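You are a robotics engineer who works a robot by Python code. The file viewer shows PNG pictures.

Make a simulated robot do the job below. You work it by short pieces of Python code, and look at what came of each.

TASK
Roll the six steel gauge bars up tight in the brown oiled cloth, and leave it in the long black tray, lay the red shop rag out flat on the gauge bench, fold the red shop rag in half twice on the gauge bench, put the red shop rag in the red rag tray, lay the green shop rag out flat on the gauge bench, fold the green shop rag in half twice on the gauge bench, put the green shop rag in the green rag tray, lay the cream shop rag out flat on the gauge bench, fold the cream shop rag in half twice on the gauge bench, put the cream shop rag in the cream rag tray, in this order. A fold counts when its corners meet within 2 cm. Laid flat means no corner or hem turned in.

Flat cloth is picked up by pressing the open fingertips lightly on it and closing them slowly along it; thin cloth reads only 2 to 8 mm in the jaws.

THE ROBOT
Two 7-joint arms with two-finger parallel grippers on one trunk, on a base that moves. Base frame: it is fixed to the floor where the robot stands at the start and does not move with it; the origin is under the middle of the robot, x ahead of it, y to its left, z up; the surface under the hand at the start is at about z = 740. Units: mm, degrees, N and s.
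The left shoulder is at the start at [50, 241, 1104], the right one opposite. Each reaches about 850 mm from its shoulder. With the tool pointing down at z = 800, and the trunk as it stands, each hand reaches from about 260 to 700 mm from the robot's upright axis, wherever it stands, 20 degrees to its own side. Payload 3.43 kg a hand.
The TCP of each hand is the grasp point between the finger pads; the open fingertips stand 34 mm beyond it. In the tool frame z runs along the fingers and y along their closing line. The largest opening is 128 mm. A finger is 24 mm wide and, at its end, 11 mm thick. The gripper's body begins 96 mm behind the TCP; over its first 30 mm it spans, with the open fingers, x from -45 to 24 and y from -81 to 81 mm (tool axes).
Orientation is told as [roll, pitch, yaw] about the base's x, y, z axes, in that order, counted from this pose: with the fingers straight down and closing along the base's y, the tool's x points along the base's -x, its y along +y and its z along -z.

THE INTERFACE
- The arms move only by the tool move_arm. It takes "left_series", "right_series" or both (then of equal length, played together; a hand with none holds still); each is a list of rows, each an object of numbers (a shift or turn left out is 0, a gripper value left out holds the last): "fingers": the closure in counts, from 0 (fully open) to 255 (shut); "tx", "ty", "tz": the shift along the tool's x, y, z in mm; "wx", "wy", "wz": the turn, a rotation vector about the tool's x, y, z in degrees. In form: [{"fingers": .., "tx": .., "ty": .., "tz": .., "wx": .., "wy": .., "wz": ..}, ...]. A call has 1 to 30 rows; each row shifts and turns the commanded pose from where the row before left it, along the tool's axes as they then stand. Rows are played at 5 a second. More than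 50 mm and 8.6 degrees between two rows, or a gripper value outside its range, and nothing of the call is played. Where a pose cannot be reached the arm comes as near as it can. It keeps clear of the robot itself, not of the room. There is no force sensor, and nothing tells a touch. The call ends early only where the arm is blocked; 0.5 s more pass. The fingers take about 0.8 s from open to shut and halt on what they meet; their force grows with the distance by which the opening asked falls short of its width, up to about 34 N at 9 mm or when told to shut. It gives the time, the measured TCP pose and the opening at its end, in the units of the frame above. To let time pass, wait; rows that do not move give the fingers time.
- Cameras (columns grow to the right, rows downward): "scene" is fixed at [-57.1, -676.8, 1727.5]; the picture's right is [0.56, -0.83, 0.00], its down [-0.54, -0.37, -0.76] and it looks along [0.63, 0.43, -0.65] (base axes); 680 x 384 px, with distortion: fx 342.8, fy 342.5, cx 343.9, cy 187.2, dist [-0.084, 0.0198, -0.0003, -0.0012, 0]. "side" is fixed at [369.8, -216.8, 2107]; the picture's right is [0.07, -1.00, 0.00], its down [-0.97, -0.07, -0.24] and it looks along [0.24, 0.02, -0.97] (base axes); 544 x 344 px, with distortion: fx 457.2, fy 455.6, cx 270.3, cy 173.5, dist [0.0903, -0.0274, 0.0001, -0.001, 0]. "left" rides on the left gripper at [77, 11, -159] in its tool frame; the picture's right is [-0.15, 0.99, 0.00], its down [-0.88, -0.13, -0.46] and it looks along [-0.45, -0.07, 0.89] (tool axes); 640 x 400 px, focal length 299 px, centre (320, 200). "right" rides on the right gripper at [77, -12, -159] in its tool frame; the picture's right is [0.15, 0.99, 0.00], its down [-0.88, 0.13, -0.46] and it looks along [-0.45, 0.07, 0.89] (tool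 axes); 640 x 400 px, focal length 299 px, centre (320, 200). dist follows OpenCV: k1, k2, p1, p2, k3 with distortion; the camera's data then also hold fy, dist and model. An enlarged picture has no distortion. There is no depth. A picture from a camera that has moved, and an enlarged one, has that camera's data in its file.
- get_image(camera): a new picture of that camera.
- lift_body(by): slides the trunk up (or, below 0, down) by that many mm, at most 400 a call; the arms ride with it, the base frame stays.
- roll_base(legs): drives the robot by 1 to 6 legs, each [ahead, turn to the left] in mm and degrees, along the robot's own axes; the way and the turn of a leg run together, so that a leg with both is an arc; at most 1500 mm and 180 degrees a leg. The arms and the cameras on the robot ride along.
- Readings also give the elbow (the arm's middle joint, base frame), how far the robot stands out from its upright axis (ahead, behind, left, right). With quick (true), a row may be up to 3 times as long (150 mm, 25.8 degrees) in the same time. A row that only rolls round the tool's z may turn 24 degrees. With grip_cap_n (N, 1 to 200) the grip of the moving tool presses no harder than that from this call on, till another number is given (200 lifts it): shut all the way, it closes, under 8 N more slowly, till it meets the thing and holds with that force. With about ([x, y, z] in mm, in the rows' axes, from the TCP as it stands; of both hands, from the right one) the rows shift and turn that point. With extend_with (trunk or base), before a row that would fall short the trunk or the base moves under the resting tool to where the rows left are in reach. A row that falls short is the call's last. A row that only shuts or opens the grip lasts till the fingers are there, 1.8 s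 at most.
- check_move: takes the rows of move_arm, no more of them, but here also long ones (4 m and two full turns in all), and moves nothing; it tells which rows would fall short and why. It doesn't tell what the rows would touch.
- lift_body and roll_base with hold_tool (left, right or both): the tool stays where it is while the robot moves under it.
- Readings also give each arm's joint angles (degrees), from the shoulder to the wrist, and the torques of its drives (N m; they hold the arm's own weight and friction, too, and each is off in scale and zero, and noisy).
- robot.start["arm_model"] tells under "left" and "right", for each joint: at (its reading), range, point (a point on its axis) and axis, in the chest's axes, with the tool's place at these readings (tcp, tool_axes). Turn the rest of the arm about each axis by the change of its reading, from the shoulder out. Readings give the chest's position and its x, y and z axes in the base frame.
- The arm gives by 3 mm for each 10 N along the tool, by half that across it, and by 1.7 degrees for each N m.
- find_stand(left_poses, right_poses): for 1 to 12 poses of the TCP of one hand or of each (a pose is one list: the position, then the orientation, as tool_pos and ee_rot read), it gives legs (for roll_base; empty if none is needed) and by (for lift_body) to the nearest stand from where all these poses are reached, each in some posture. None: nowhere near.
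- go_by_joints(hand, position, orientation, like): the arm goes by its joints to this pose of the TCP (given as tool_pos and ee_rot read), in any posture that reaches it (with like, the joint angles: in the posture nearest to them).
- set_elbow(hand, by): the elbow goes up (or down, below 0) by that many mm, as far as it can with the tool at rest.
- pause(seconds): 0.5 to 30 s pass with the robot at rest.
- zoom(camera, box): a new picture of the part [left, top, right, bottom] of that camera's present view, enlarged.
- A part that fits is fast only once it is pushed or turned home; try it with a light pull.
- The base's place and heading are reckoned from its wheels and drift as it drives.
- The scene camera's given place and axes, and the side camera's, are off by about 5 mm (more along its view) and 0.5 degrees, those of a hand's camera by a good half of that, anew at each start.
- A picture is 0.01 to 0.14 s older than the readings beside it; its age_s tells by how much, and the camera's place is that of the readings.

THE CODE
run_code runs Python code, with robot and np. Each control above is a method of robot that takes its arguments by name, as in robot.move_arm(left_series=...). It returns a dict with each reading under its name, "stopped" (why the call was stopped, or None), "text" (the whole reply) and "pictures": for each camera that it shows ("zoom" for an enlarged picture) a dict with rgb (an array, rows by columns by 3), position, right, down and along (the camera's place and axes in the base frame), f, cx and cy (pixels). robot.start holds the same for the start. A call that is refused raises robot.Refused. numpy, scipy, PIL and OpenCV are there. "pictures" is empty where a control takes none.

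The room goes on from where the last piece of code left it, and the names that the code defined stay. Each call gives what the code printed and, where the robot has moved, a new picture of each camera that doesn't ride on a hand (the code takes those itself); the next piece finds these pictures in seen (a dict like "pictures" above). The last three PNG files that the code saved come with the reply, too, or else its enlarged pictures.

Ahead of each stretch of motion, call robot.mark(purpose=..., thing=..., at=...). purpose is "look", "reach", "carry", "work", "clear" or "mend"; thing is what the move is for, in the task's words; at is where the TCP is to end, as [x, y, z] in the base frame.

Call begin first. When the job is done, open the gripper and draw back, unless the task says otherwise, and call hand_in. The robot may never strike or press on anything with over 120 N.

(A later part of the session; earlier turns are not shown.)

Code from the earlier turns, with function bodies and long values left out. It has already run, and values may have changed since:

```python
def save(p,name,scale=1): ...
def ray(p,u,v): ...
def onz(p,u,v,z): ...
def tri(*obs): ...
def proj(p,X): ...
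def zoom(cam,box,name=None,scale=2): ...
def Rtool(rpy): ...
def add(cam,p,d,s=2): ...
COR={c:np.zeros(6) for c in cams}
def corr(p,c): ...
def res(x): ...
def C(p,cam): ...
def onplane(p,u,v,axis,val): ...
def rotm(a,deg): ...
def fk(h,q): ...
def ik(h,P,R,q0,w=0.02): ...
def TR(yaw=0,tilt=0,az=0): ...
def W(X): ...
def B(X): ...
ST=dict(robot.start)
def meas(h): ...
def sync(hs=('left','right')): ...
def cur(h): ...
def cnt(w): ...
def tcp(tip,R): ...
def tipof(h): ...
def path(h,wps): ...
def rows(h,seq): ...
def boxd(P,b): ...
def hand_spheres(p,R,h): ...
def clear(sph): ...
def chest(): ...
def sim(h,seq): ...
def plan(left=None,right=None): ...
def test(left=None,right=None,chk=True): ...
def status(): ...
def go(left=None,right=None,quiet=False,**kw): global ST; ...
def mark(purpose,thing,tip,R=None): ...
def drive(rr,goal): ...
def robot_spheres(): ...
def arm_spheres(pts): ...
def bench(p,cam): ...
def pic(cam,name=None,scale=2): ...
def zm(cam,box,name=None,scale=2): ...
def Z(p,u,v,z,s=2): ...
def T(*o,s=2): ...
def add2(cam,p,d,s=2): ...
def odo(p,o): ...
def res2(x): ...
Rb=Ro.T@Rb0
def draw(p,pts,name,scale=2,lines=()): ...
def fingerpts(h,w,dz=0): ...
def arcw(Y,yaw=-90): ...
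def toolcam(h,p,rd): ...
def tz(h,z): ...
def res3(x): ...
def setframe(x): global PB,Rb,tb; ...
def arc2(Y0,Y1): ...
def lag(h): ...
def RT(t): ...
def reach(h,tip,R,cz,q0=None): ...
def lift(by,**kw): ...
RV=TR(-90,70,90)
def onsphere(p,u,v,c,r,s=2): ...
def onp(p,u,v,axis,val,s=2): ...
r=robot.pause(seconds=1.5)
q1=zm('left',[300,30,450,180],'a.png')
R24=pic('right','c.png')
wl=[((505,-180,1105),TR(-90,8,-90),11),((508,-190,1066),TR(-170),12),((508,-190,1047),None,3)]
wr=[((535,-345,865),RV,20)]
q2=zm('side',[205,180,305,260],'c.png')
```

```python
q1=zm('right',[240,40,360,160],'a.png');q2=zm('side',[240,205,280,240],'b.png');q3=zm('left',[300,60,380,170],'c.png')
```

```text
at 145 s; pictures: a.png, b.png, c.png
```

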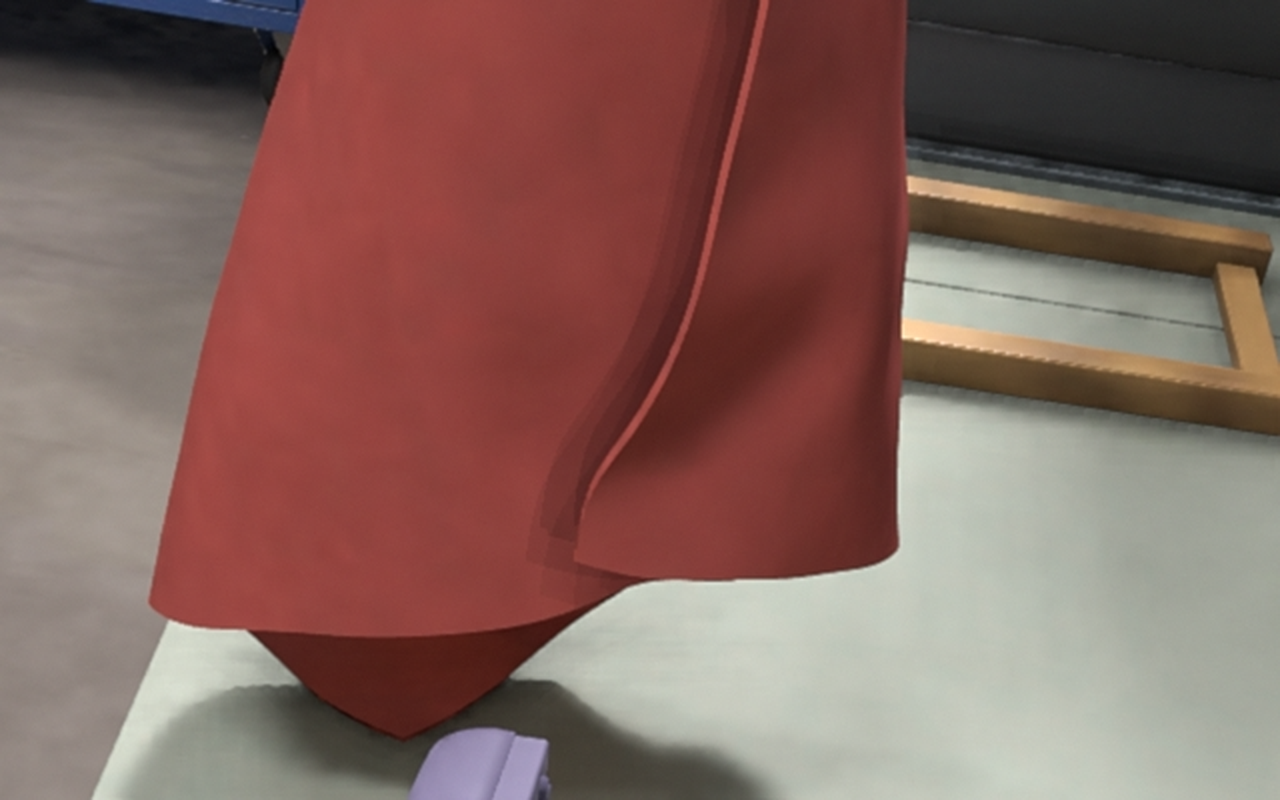

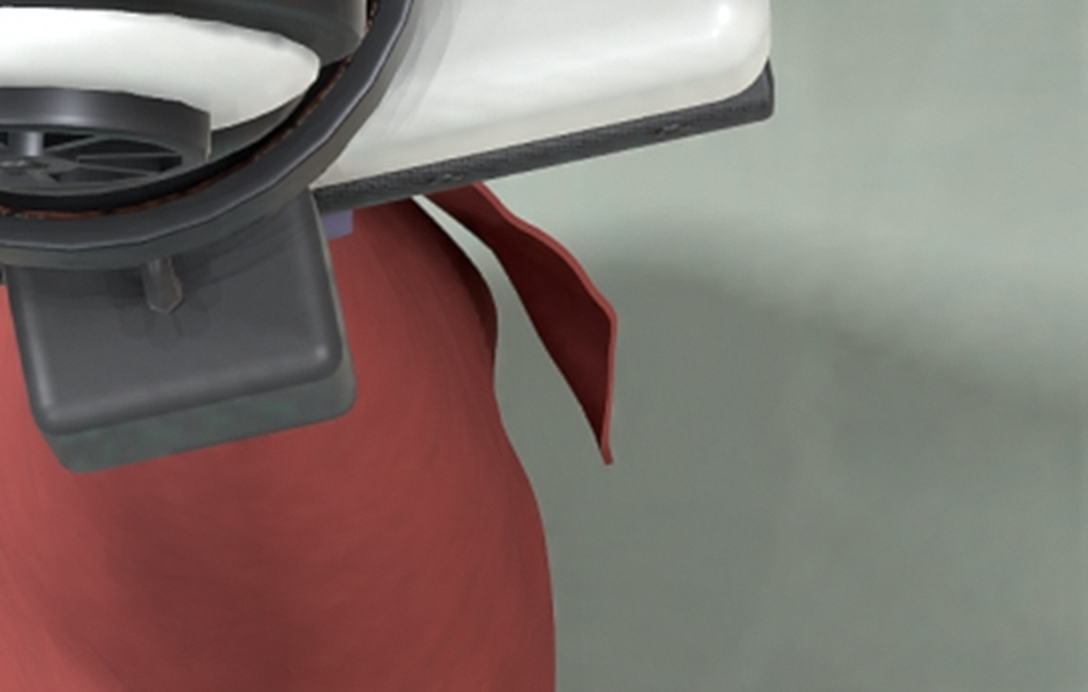

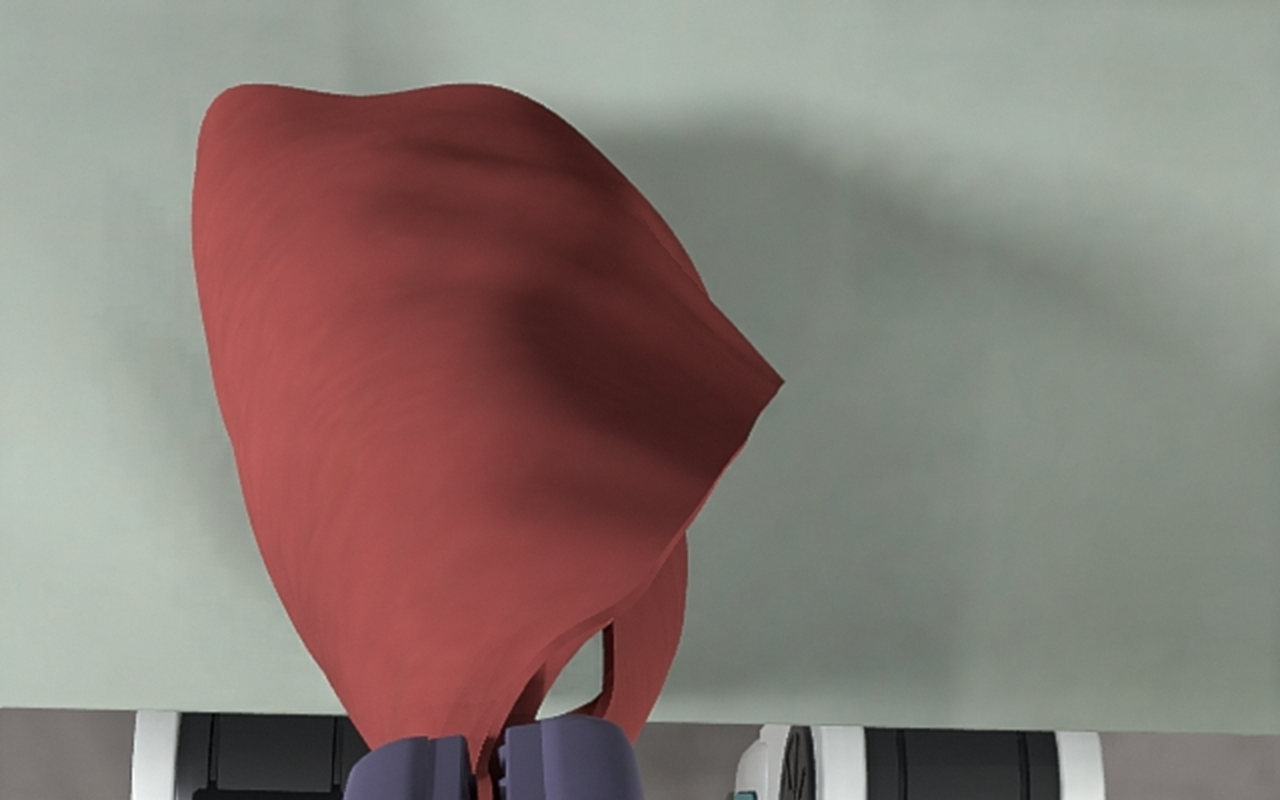

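```python
D,e=T((q1,574,560),(q2,609,463),(q3,785,381));print(D,e)
e1=Z(q2,505,270,D[2]-3)-D;print('bottom edge dir',np.degrees(np.arctan2(e1[1],e1[0])),e1)
print('inner layer',Z(q2,540,510,D[2]),Z(q2,497,330,D[2]))
ax=tipof('left');dth=42
Dn=ax+rotm([0,0,1],dth)@(D-ax);azD=np.degrees(np.arctan2(e1[1],e1[0]))+dth;print(Dn,azD)
def side_R(az,tilt=72): return TR(az-180,tilt,az)
RG=side_R(azD);tipG=Dn+[0,0,14]-45*RG[:,2]
wl=[(None,TR(-170+dth),10)];wr=[(tipG,RG,10,26)]
test(left=wl,right=wr)
```

```text
[ 506.5 -238.4  828.7] [2.7 3.7 5. ]
bottom edge dir 32.32739039032304 [28.1 17.8 -3. ]
inner layer [ 499.5 -224.6  828.7] [ 525.6 -219.2  828.7]
[ 539.3 -226.9  828.7] 74.32739039032305
 sim left ik err 0.0 clearance (48, 'd2', 9, 0) q end [111.  24. -86. 113. 113. -94. -37.] j4 113.0 113.0 |j6| 98.0 |j7| 74.0
 sim right ik err 0.0 clearance (68, 'compr', 28, 0) q end [ 33.  63. -76. 119. -39.  14. -97.] j4 106.0 119.0 |j6| 45.0 |j7| 101.0
  left 10 rows, max step 0.0 mm 4.2 deg
  right 10 rows, max step 10.3 mm 1.6 deg
  hand-hand gap (231, 7)
   every row is in reach
at 145 s; pictures: scene, side
```

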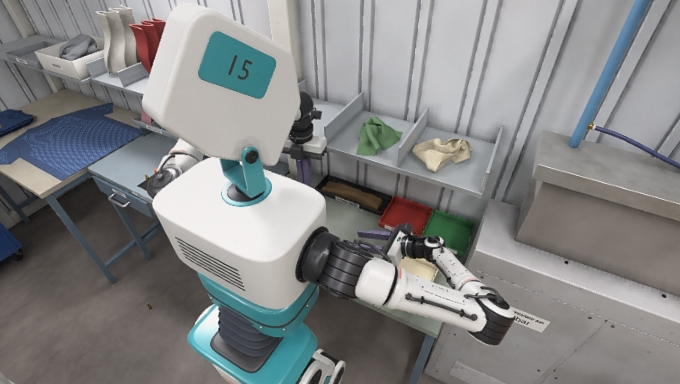

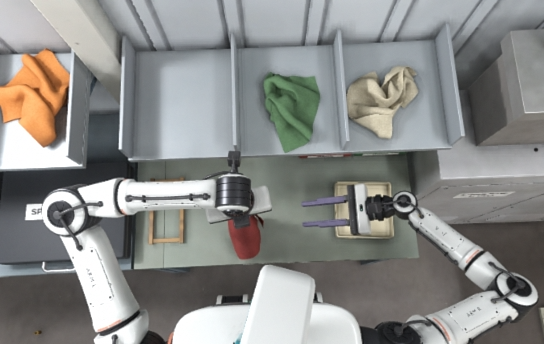

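```python
mark('reach','red shop rag',Dn,RG)
go(left=wl,right=wr)
q1=zm('right',[250,50,390,190],'a.png');q2=zm('side',[235,190,295,235],'b.png');q3=zm('left',[280,60,400,170],'c.png')
```

```text
t 147.3
left tip [ 507.4 -191.3 1047.9] err [-0.7 -1.4  0.9] 0.2deg w 2.3 elbow [ 492.  108. 1288.] q [111.  24. -86. 113. 113. -94. -37.]
right tip [ 528.6 -266.8  857.6] err [0.9 1.4 1.1] 0.3deg w 26.1 elbow [ 308. -747. 1054.] q [ 34.  63. -77. 119. -38.  13. -97.]
at 149 s; pictures: scene, side, a.png, b.png, c.png
```

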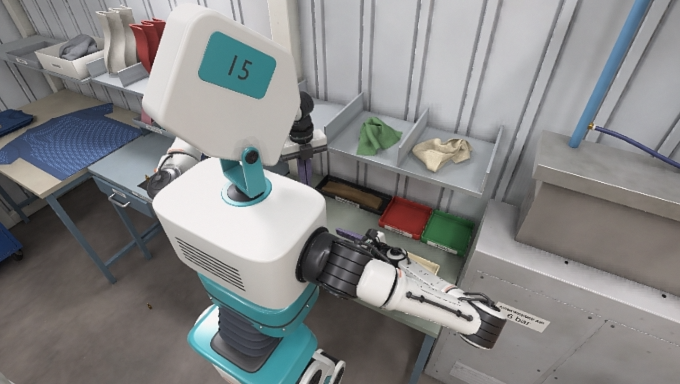

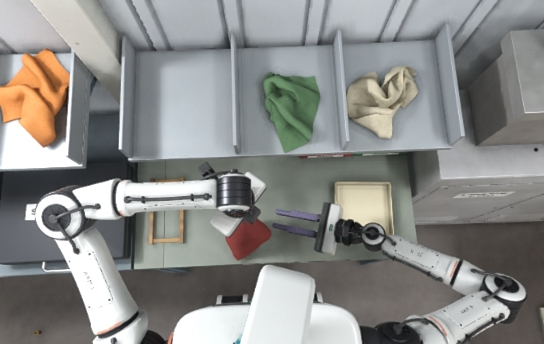

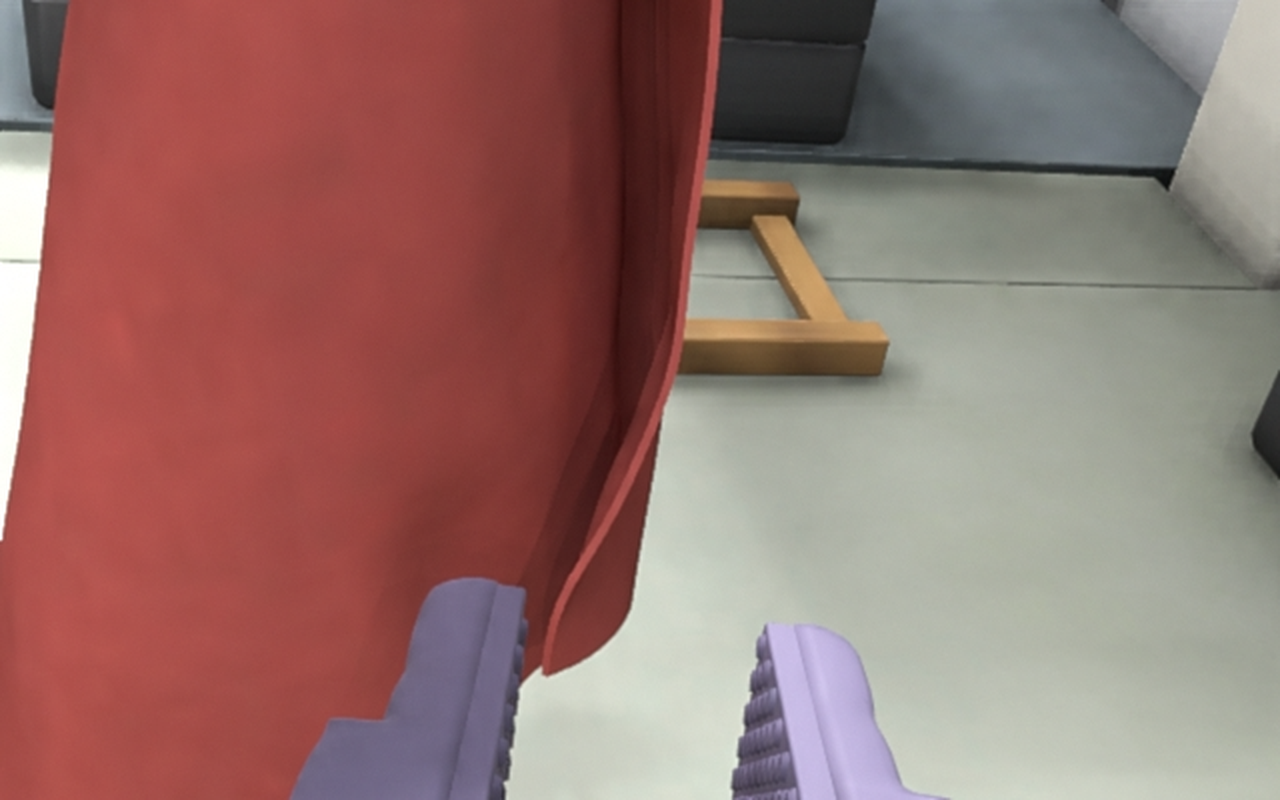

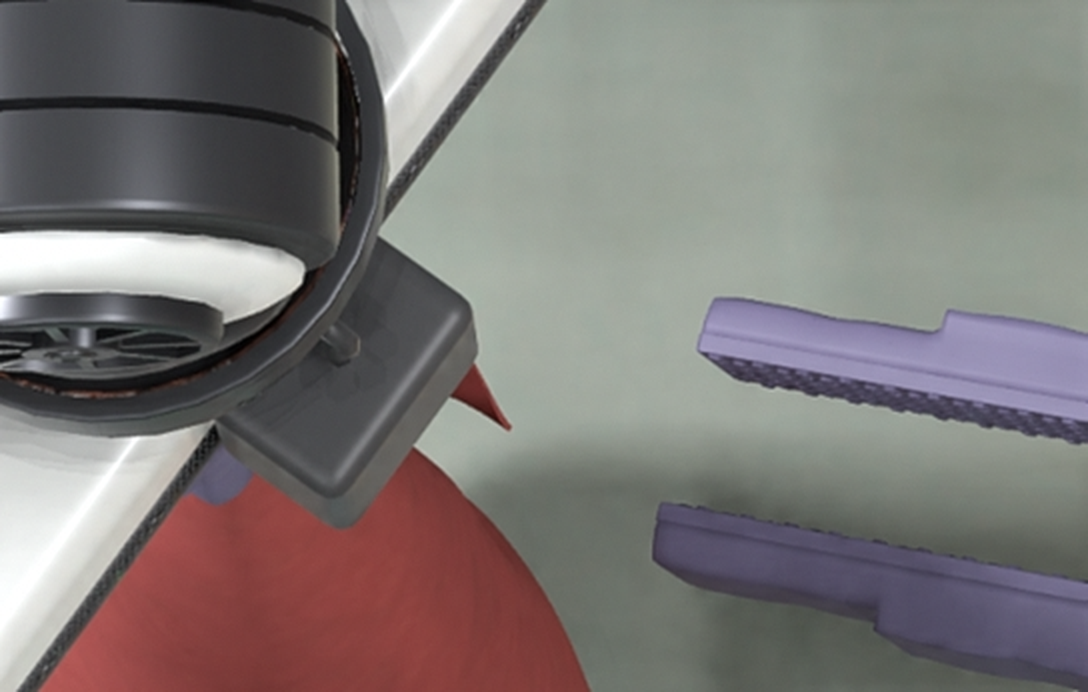

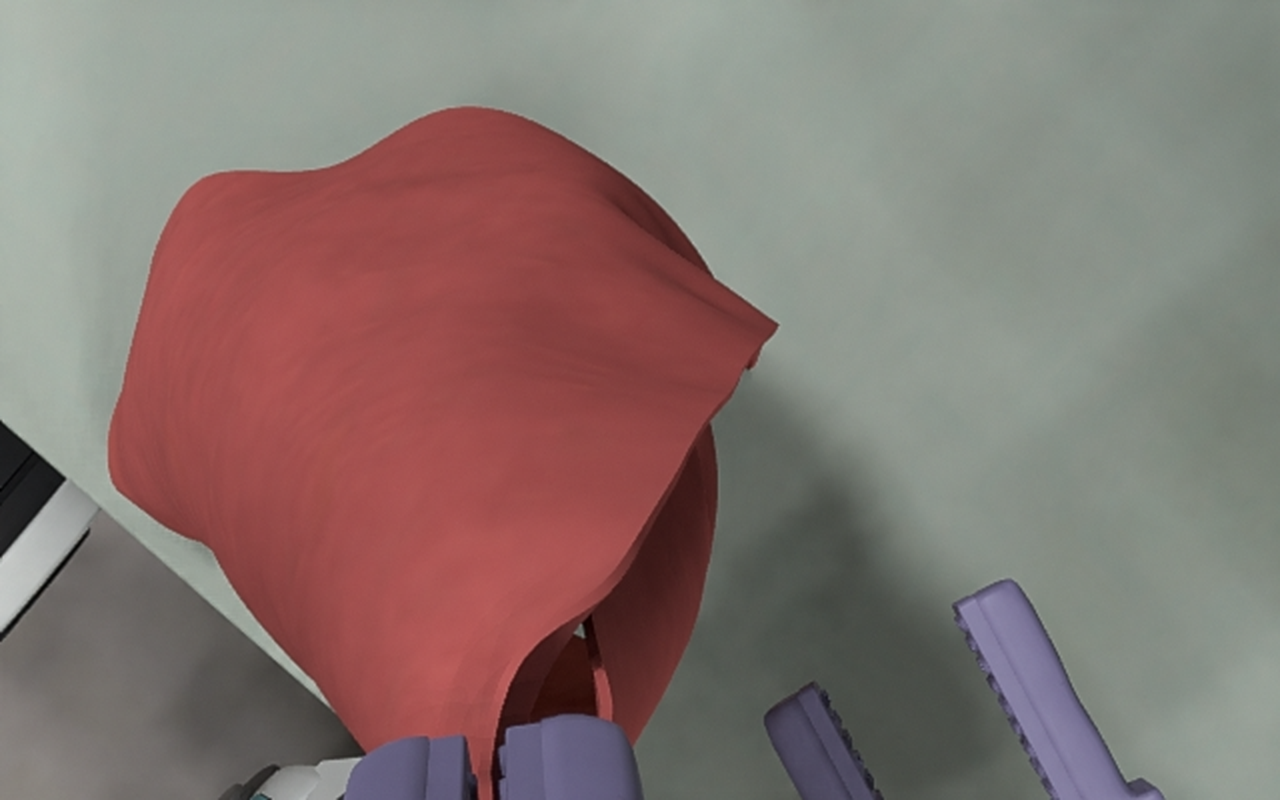

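```python
D,e=T((q1,546,674),(q2,511,430),(q3,778,325));print(D,e)
D2,e=T((q1,546,674),(q2,511,430));print(D2,e)
p,R=meas('right');p=B(p);R=Rb.T@R
print('in tool',R.T@(D-p),R.T@(D2-p))
print('finger check side',2*proj(q2,p+R@[12,14,34]),2*proj(q2,p+R@[12,-14,34]),'left',2*proj(q3,p+R@[12,14,34]),2*proj(q3,p+R@[12,-14,34]),'right',2*proj(q1,p+R@[12,14,34]),2*proj(q1,p+R@[12,-14,34]))
for n,u,v,zz in[('bottom edge',452,398,D[2]-2),('inner',415,447,D[2]),('inner2',480,510,D[2]),('inner3',540,590,D[2])]: print(n,R.T@(Z(q2,u,v,zz)-p))
print('edge up',[R.T@(onp(q1,u,v,1,D2[1]+dy)-p) for u,v,dy in[(560,595,0),(625,490,3),(670,385,6)]])
```

```text
[ 538.8 -225.4  820.6] [12.1  9.1 13.7]
[ 529.6 -233.7  833.3] [5.3 5.3]
in tool [-21.9  -1.5  86. ] [-13.1  -8.1  72.1]
finger check side [685.1 348.8] [648.8 499.2] left [954.9 597.5] [811.1 676.9] right [789.5 614.7] [551.2 581. ]
bottom edge [-22.8   2.6  89.7]
inner [-19.5  -8.3  93.2]
inner2 [-24.  -16.9  79.3]
inner3 [-28.5 -28.8  65.6]
edge up [array([ -0.4, -12.8,  66.5]), array([15.2, -6.1, 66.6]), array([29.6, -2.3, 66.3])]
at 149 s; pictures: none, as the robot has not moved
```

```python
def redmask(rgb):
    a=rgb.astype(int);return (a[...,0]>a[...,1]*1.45)&(a[...,0]>a[...,2]*1.45)&(a[...,0]>50)
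for i in range(5):
    q2=zm('side',[235,190,295,235]);m=redmask(q2['rgb']);m[222:]=0;m[:,:215]=0
    ys,xs=np.nonzero(m);k=np.argmax(xs+0.5*ys);print(xs[k]*2,ys[k]*2)
q1=zm('right',[250,50,390,190],'a.png');q2=zm('side',[235,190,295,235],'b.png');q3=zm('left',[280,60,400,170],'c.png')
```

```text
486 402
486 402
486 402
486 402
486 402
at 151 s; pictures: a.png, b.png, c.png
```

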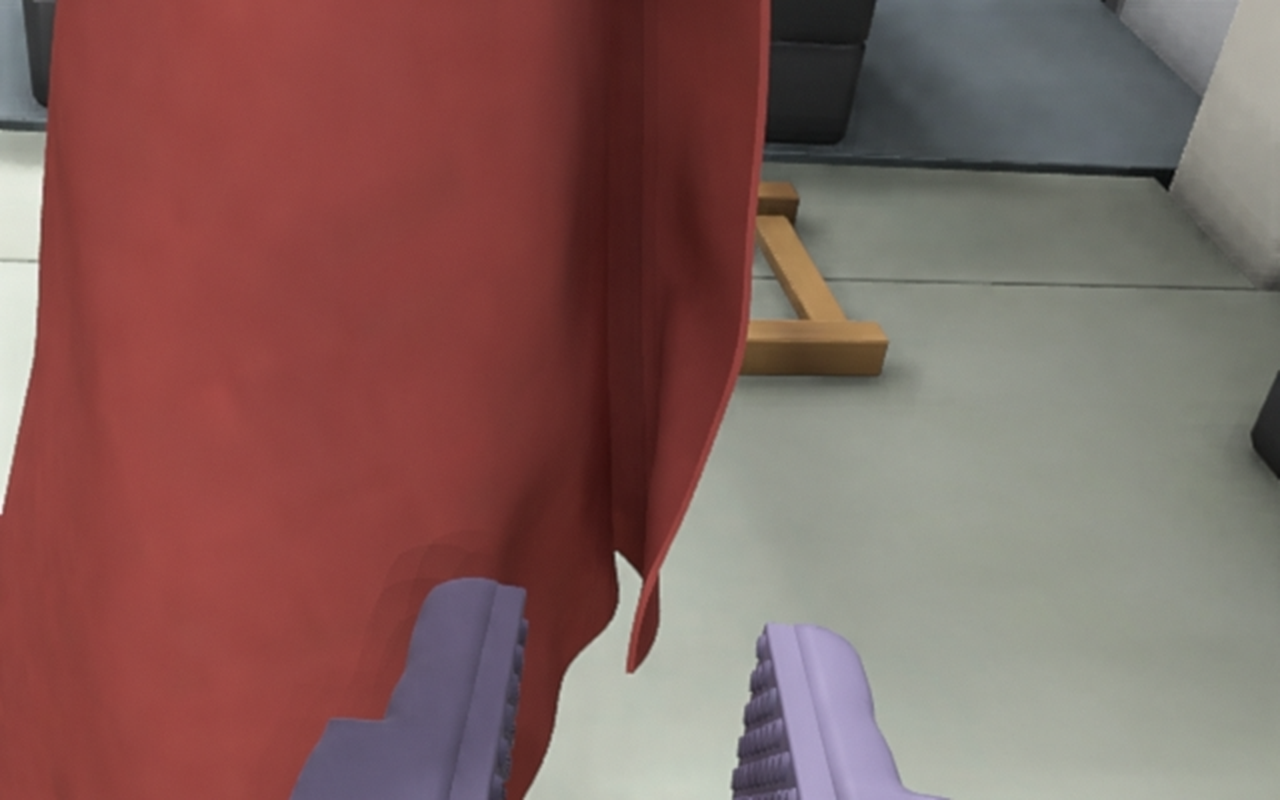

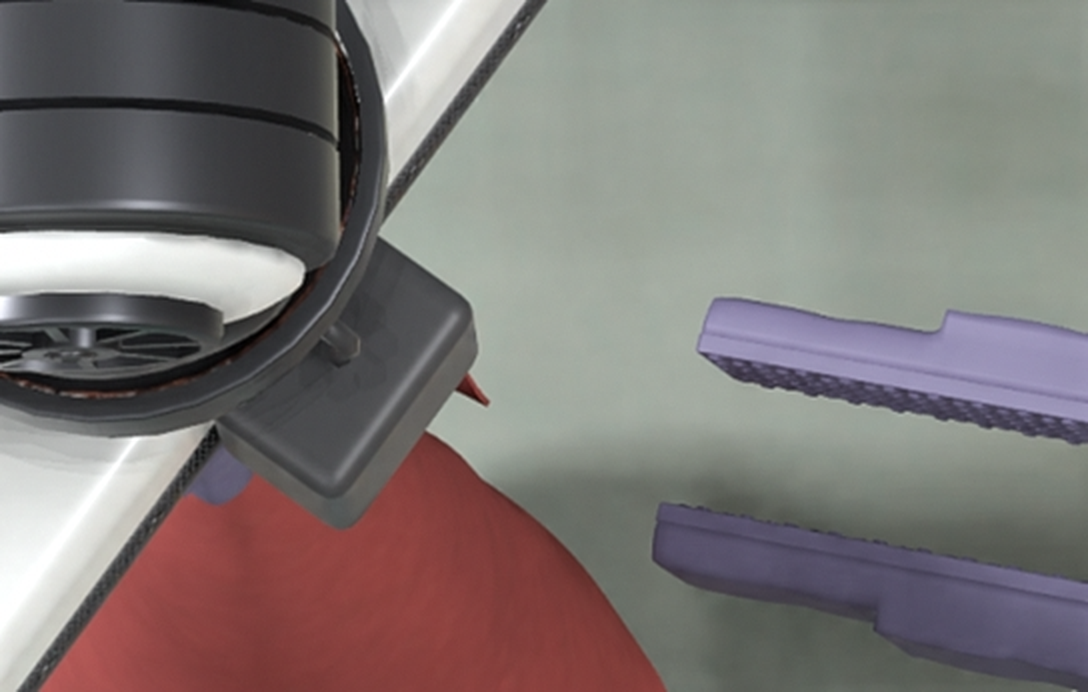

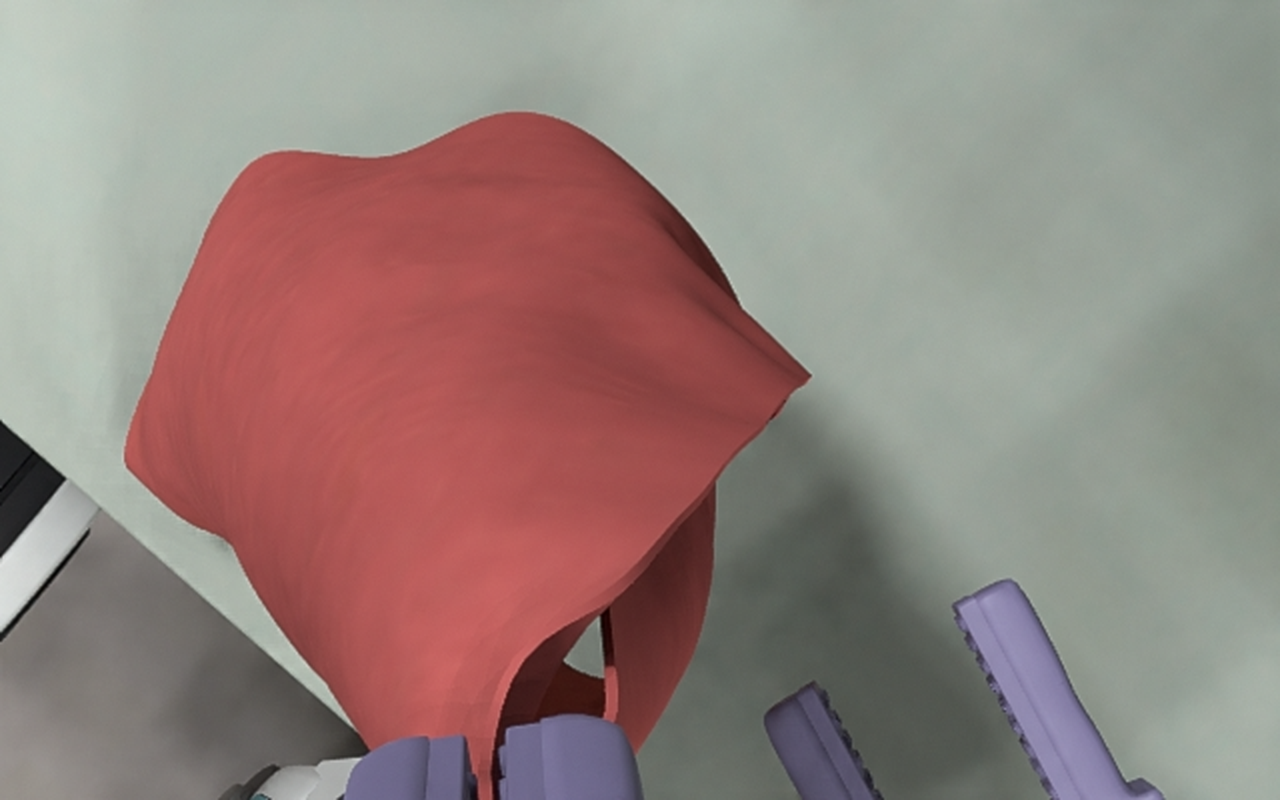

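```python
def tcam(h,z):
    """hand-camera picture z, posed from the commanded tool pose and the fingertip calibration"""
    q=corr(tz(h,z),COR[h]);p,R=cur(h);p=p+np.array([0,0,1.0]);q['position']=p+R@q['position']
    for k in('right','down','along'): q[k]=R@q[k]
    q['rgb']=z['rgb'];return q
q1c=tcam('right',q1);q3c=tcam('left',q3)
p,R=cur('right')
print('fingers pred',2*proj(q1c,p+[0,0,1]+R@[11.3,14,32.2]),2*proj(q1c,p+[0,0,1]+R@[11.3,-14,32.2]))
for obs_ in([(q1c,630,673),(q2,488,405),(q3c,811,376)],[(q1c,630,673),(q2,488,405)],[(q1c,630,673),(q3c,811,376)]):
    D,e=T(*obs_);print(D,e,R.T@(D-p))
print('side finger offset',Z(q2,699,347,(p+R@[11.3,14,32.2])[2]+1)-(p+R@[11.3,14,32.2]))
```

```text
fingers pred [769.4 622.6] [530.1 588.9]
[ 543.2 -229.8  826.2] [3.2 2.4 5.3] [-16.2   4.6  82.5]
[ 540.2 -230.2  828.1] [0.4 0.4] [-14.8   1.8  80.7]
[ 544.5 -229.3  826.4] [4.2 4.2] [-15.8   5.7  83.2]
side finger offset [1.7 0.7 1. ]
at 151 s; pictures: none, as the robot has not moved
```

```python
tg=tipof('right')+R@[-2,6,63]
mark('reach','red shop rag',tg,RG)
go(right=[(tipof('right')+R@[-2,6,30],None,2),(tg,None,3),(None,None,1),(None,None,1,0),(None,None,1)])
q1=zm('right',[250,70,390,210],'a.png');L26=pic('left','b.png')
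```

```text
t 153.4
left tip [ 507.6 -191.3 1047.8] err [-0.5 -1.4  0.8] 0.2deg w 2.3 elbow [ 492.  108. 1288.] q [111.  24. -86. 113. 113. -94. -37.]
right tip [ 548.8 -211.4  835.8] err [-0.9  1.3  0.6] 0.3deg w 0.0 elbow [ 355. -707. 1025.] q [ 41.  51. -86. 113. -43.   7. -92.]
at 154 s; pictures: scene, side, a.png, b.png
```

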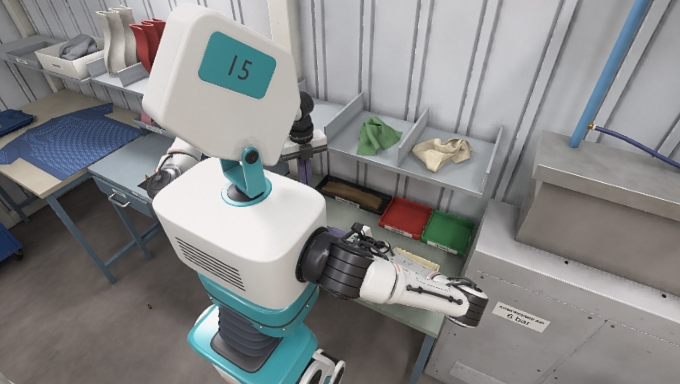

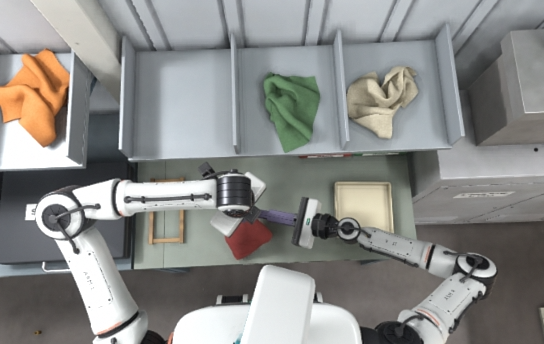

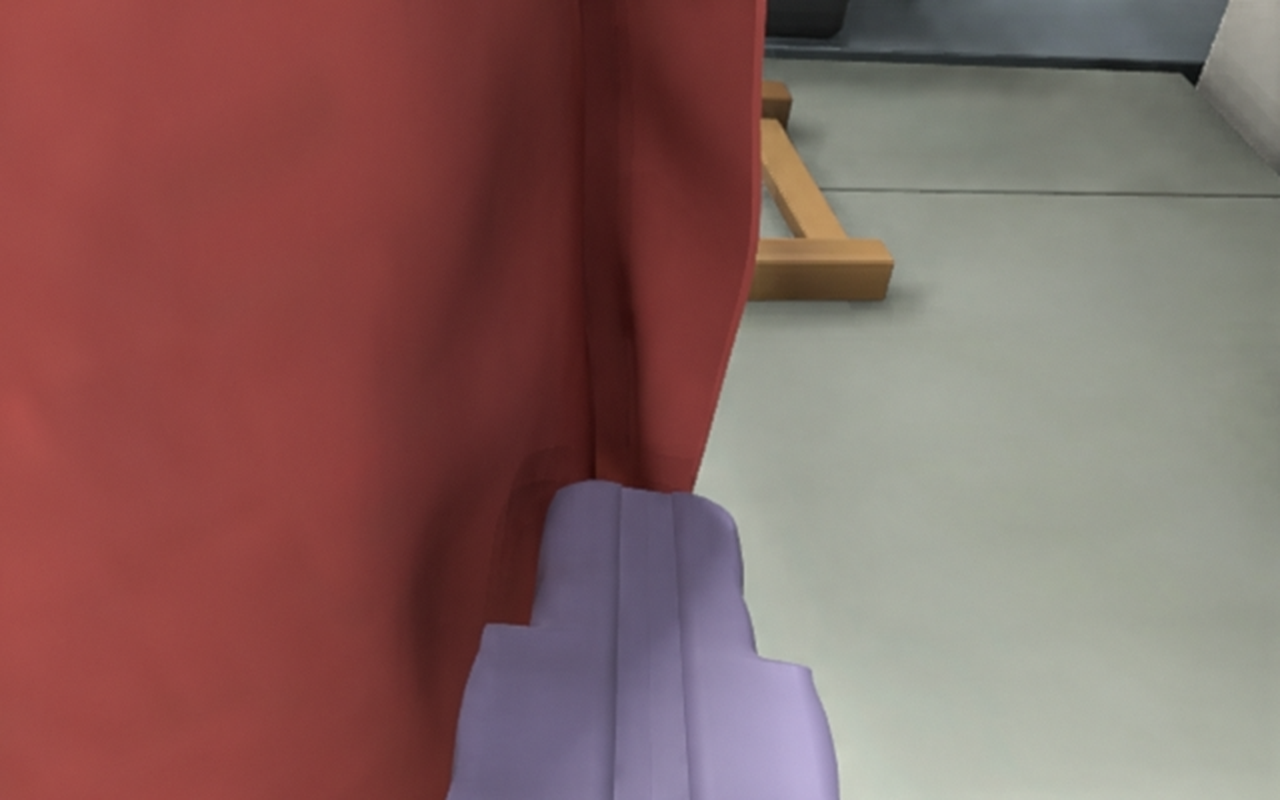

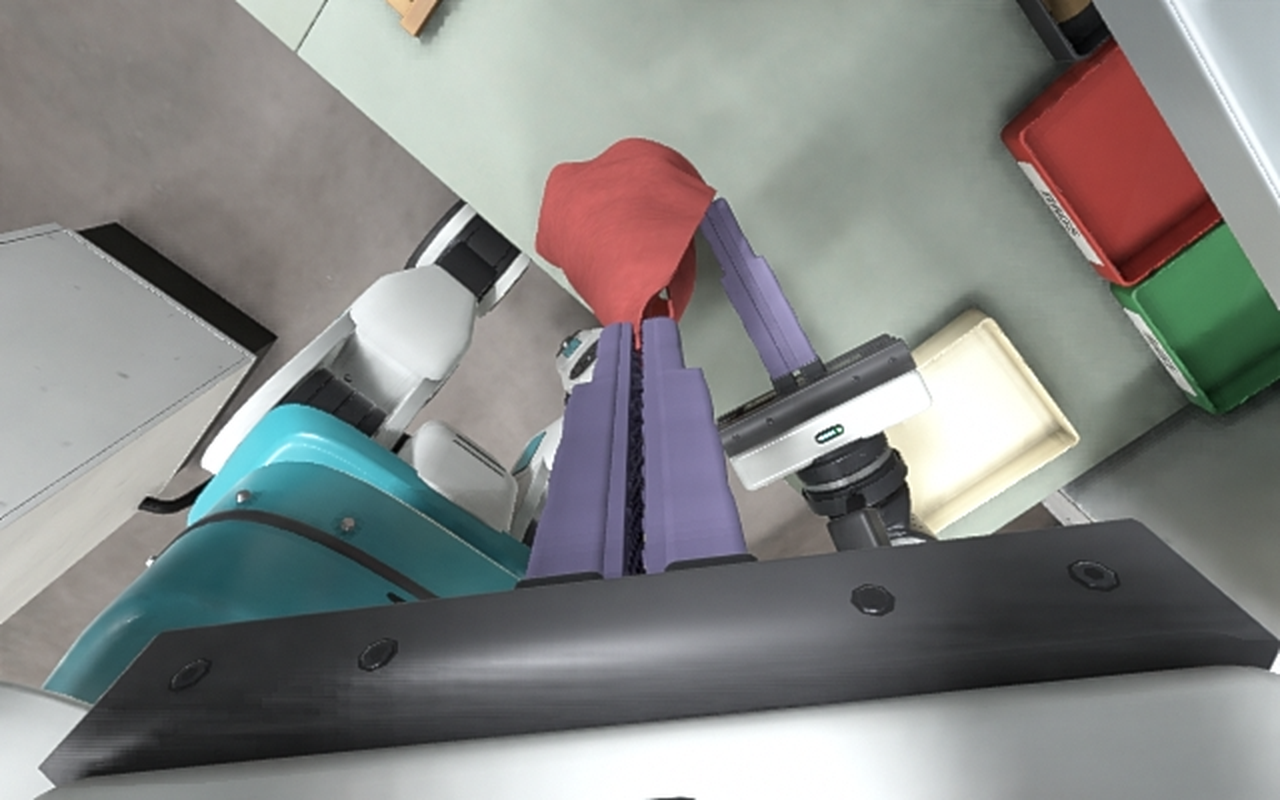

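```python
q1=zm('right',[250,70,390,210],'a.png');q2=zm('side',[235,190,295,235],'b.png');q3=zm('left',[310,60,400,140],'c.png')
```

```text
at 154 s; pictures: a.png, b.png, c.png
```

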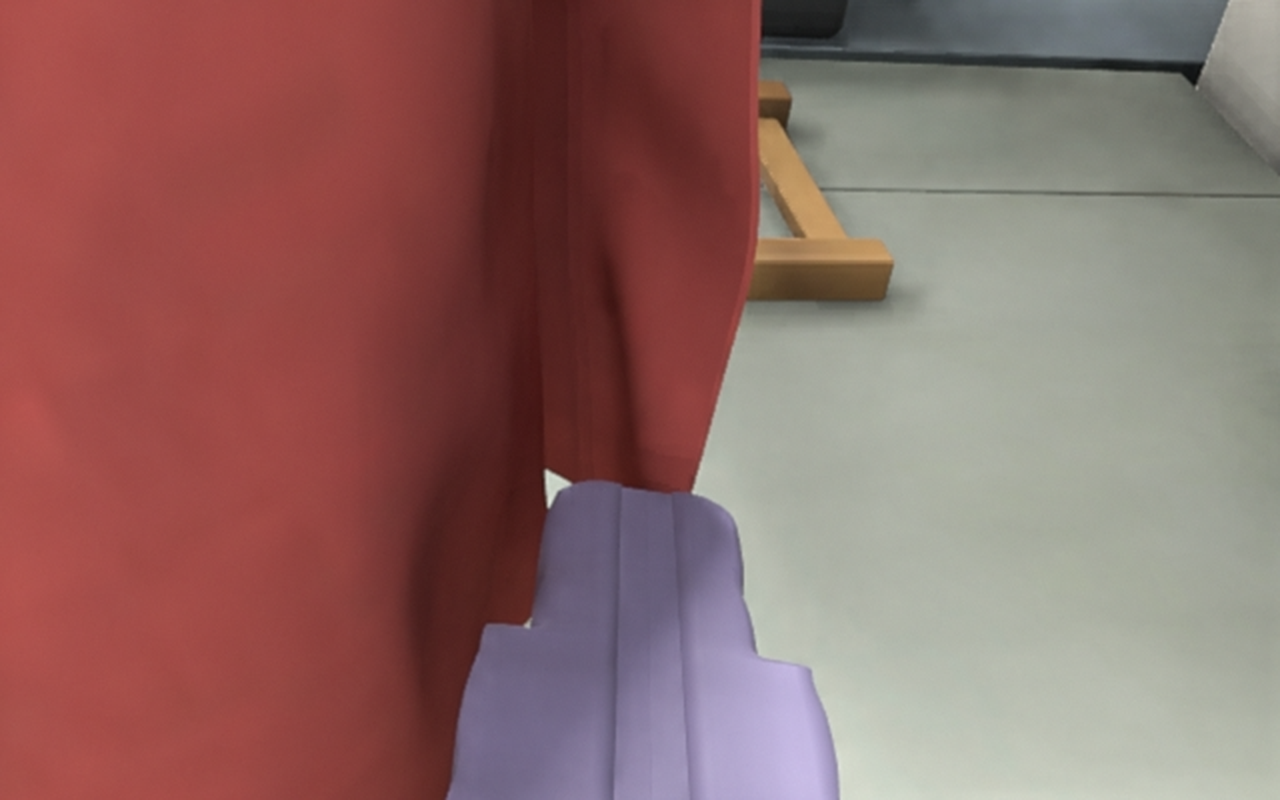

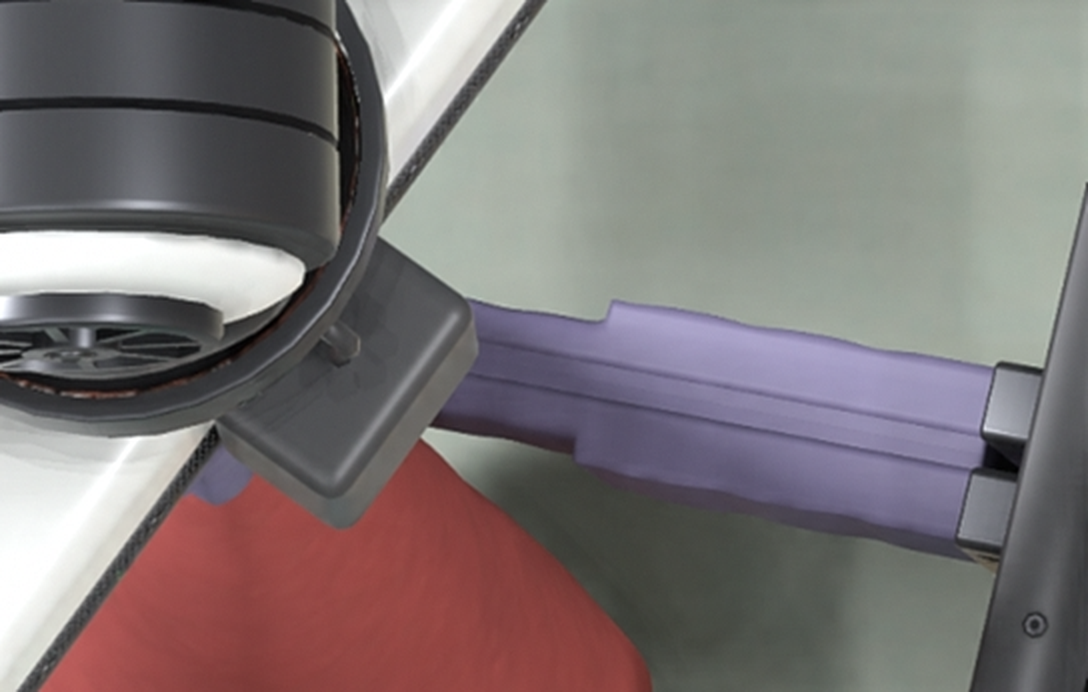

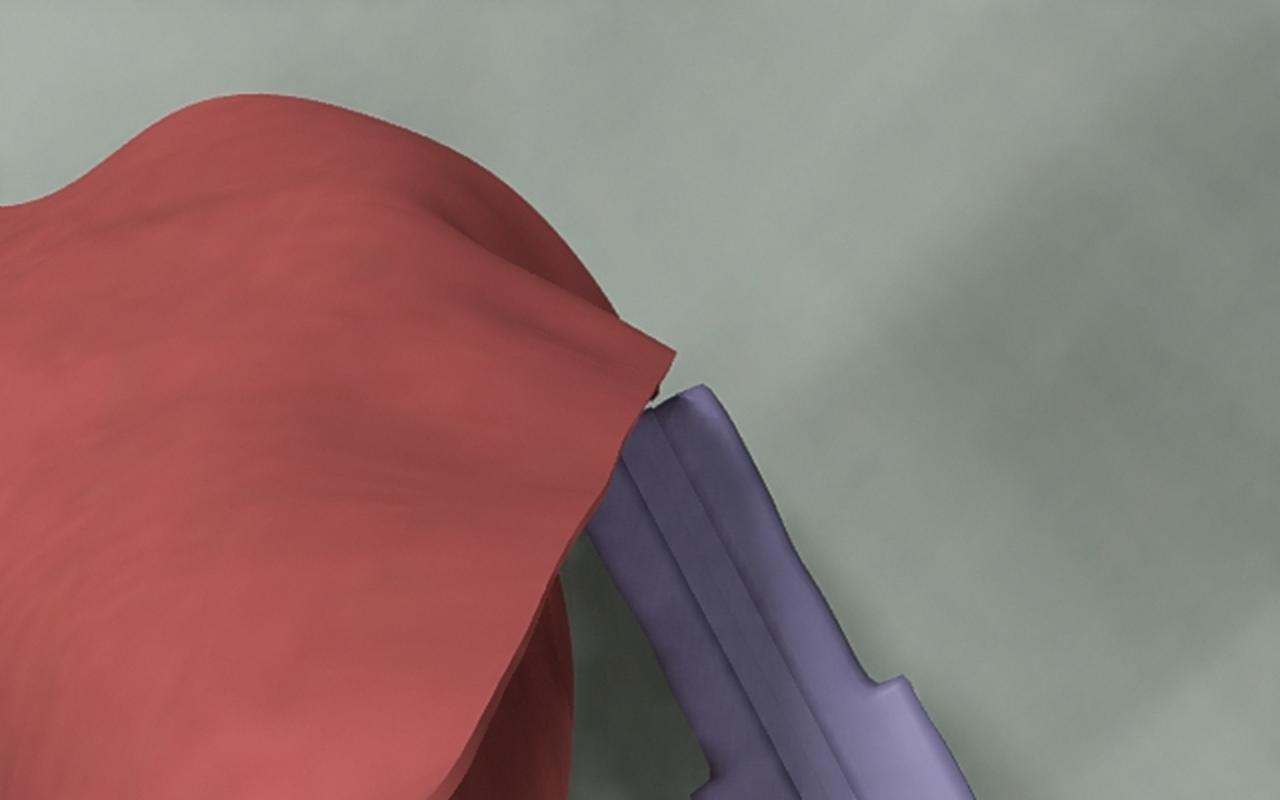

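```python
R=cur('right')[1];t0=tipof('right')
mark('mend','red shop rag',t0+R@[0,14,22],RG)
go(right=[(t0+R@[0,4,-3],None,2,16),(None,None,1),(t0+R@[0,5,9],None,2),(t0+R@[0,14,22],None,3)])
q1=zm('right',[250,70,390,210],'a.png');q3=zm('left',[310,60,400,140],'c.png')
```

```text
t 156.0
left tip [ 507.6 -191.3 1047.8] err [-0.5 -1.4  0.8] 0.2deg w 2.3 elbow [ 492.  108. 1288.] q [111.  24. -86. 113. 113. -94. -37.]
right tip [ 568.9 -195.2  830.4] err [0.1 1.2 2. ] 0.3deg w 15.9 elbow [ 371. -696. 1017.] q [ 43.  47. -86. 108. -43.   7. -90.]
at 156 s; pictures: scene, side, a.png, c.png
```

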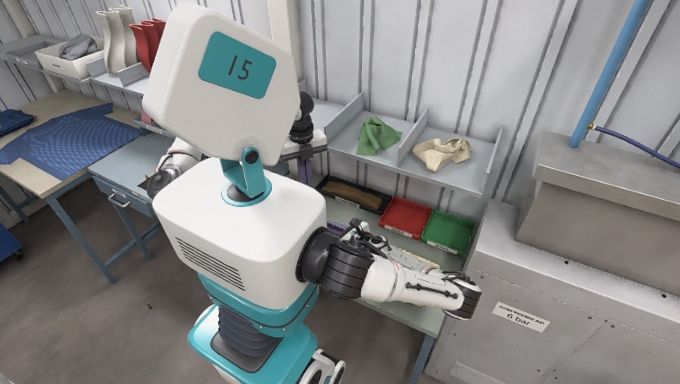

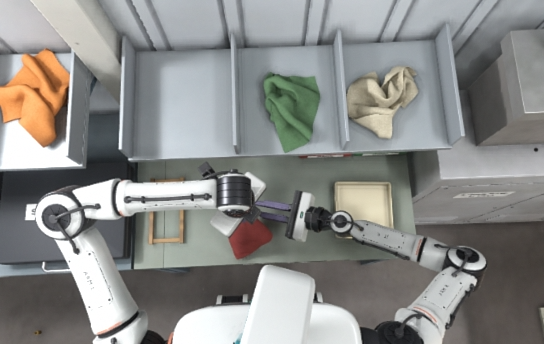

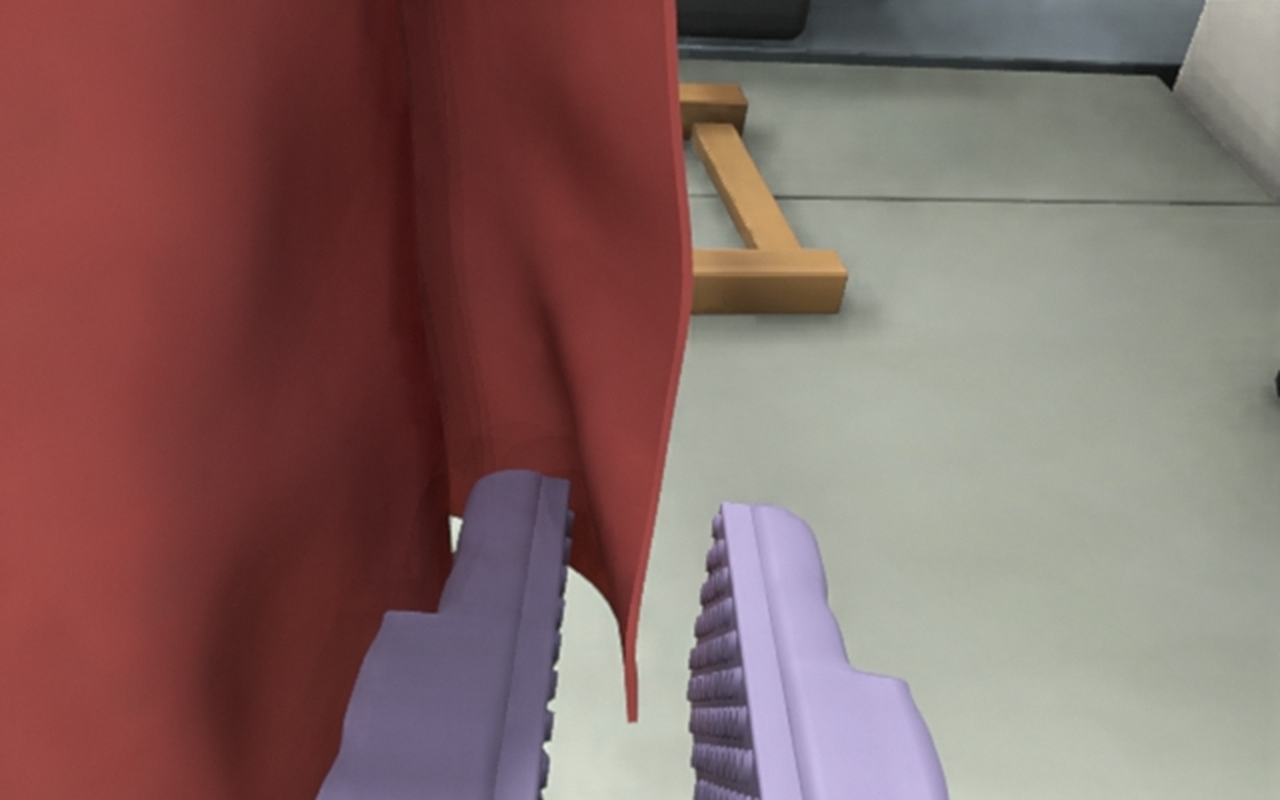

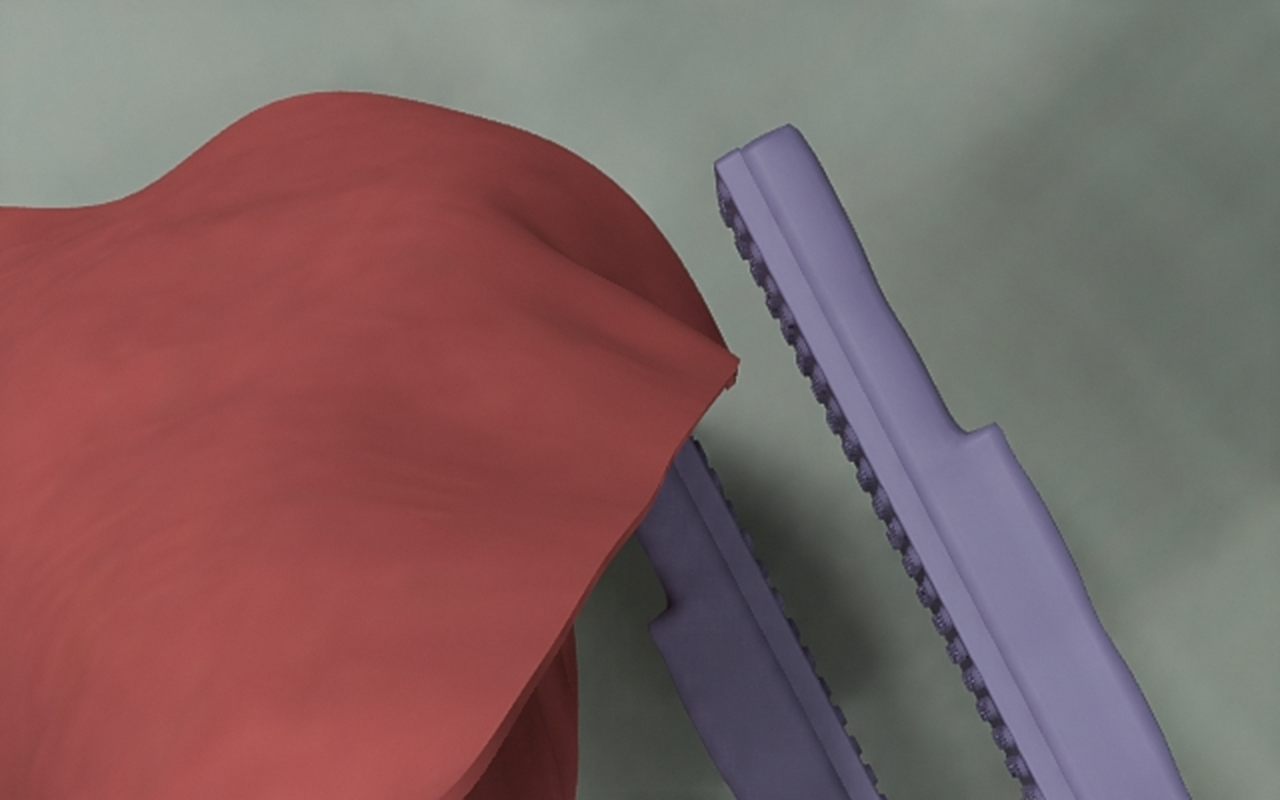

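```python
go(right=[(None,None,1,0),(None,None,1)])
RLs=TR(-255,22,-90);RRs=TR(-90,8,90)
wl=[((503,-168,1046),TR(-175,8,-90),7),((485,-145,1030),TR(-222,16,-90),7),((465,-135,1015),RLs,6)]
wr=[((552,-270,875),side_R(80,55),7),((510,-330,955),side_R(87,28),7),((465,-338,1015),RRs,6)]
test(left=wl,right=wr)
S,n=plan(wl,wr);print([round(np.linalg.norm(a[0]+34*a[1][:,2]-b[0]-34*b[1][:,2])) for a,b in zip(S['left'],S['right'])])
```

```text
t 156.9
left tip [ 507.6 -191.3 1047.8] err [-0.5 -1.4  0.8] 0.2deg w 2.3 elbow [ 492.  108. 1288.] q [111.  24. -86. 113. 113. -94. -37.]
right tip [ 569.3 -195.2  829.6] err [0.5 1.1 1.2] 0.3deg w 1.9 elbow [ 370. -693. 1017.] q [ 43.  47. -86. 108. -43.   7. -90.]
 sim left ik err 0.0 clearance (58, 'd2', 9, 6) q end [  86.   56.  -65.  137.  107.  -84. -172.] j4 114.0 137.0 |j6| 94.0 |j7| 172.0
 sim right ik err 0.0 clearance (53, 'shelf', 13, 13) q end [ 155.   27. -135.  131.  -40.   50.  -26.] j4 110.0 133.0 |j6| 50.0 |j7| 87.0
  left 20 rows, max step 5.9 mm 6.8 deg
  right 20 rows, max step 17.2 mm 4.0 deg
  hand-hand gap (98, 19)
   every row is in reach
[223, 219, 215, 211, 208, 207, 205, 203, 202, 201, 201, 201, 202, 201, 200, 199, 199, 200, 202, 203]
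at 158 s; pictures: scene, side
```

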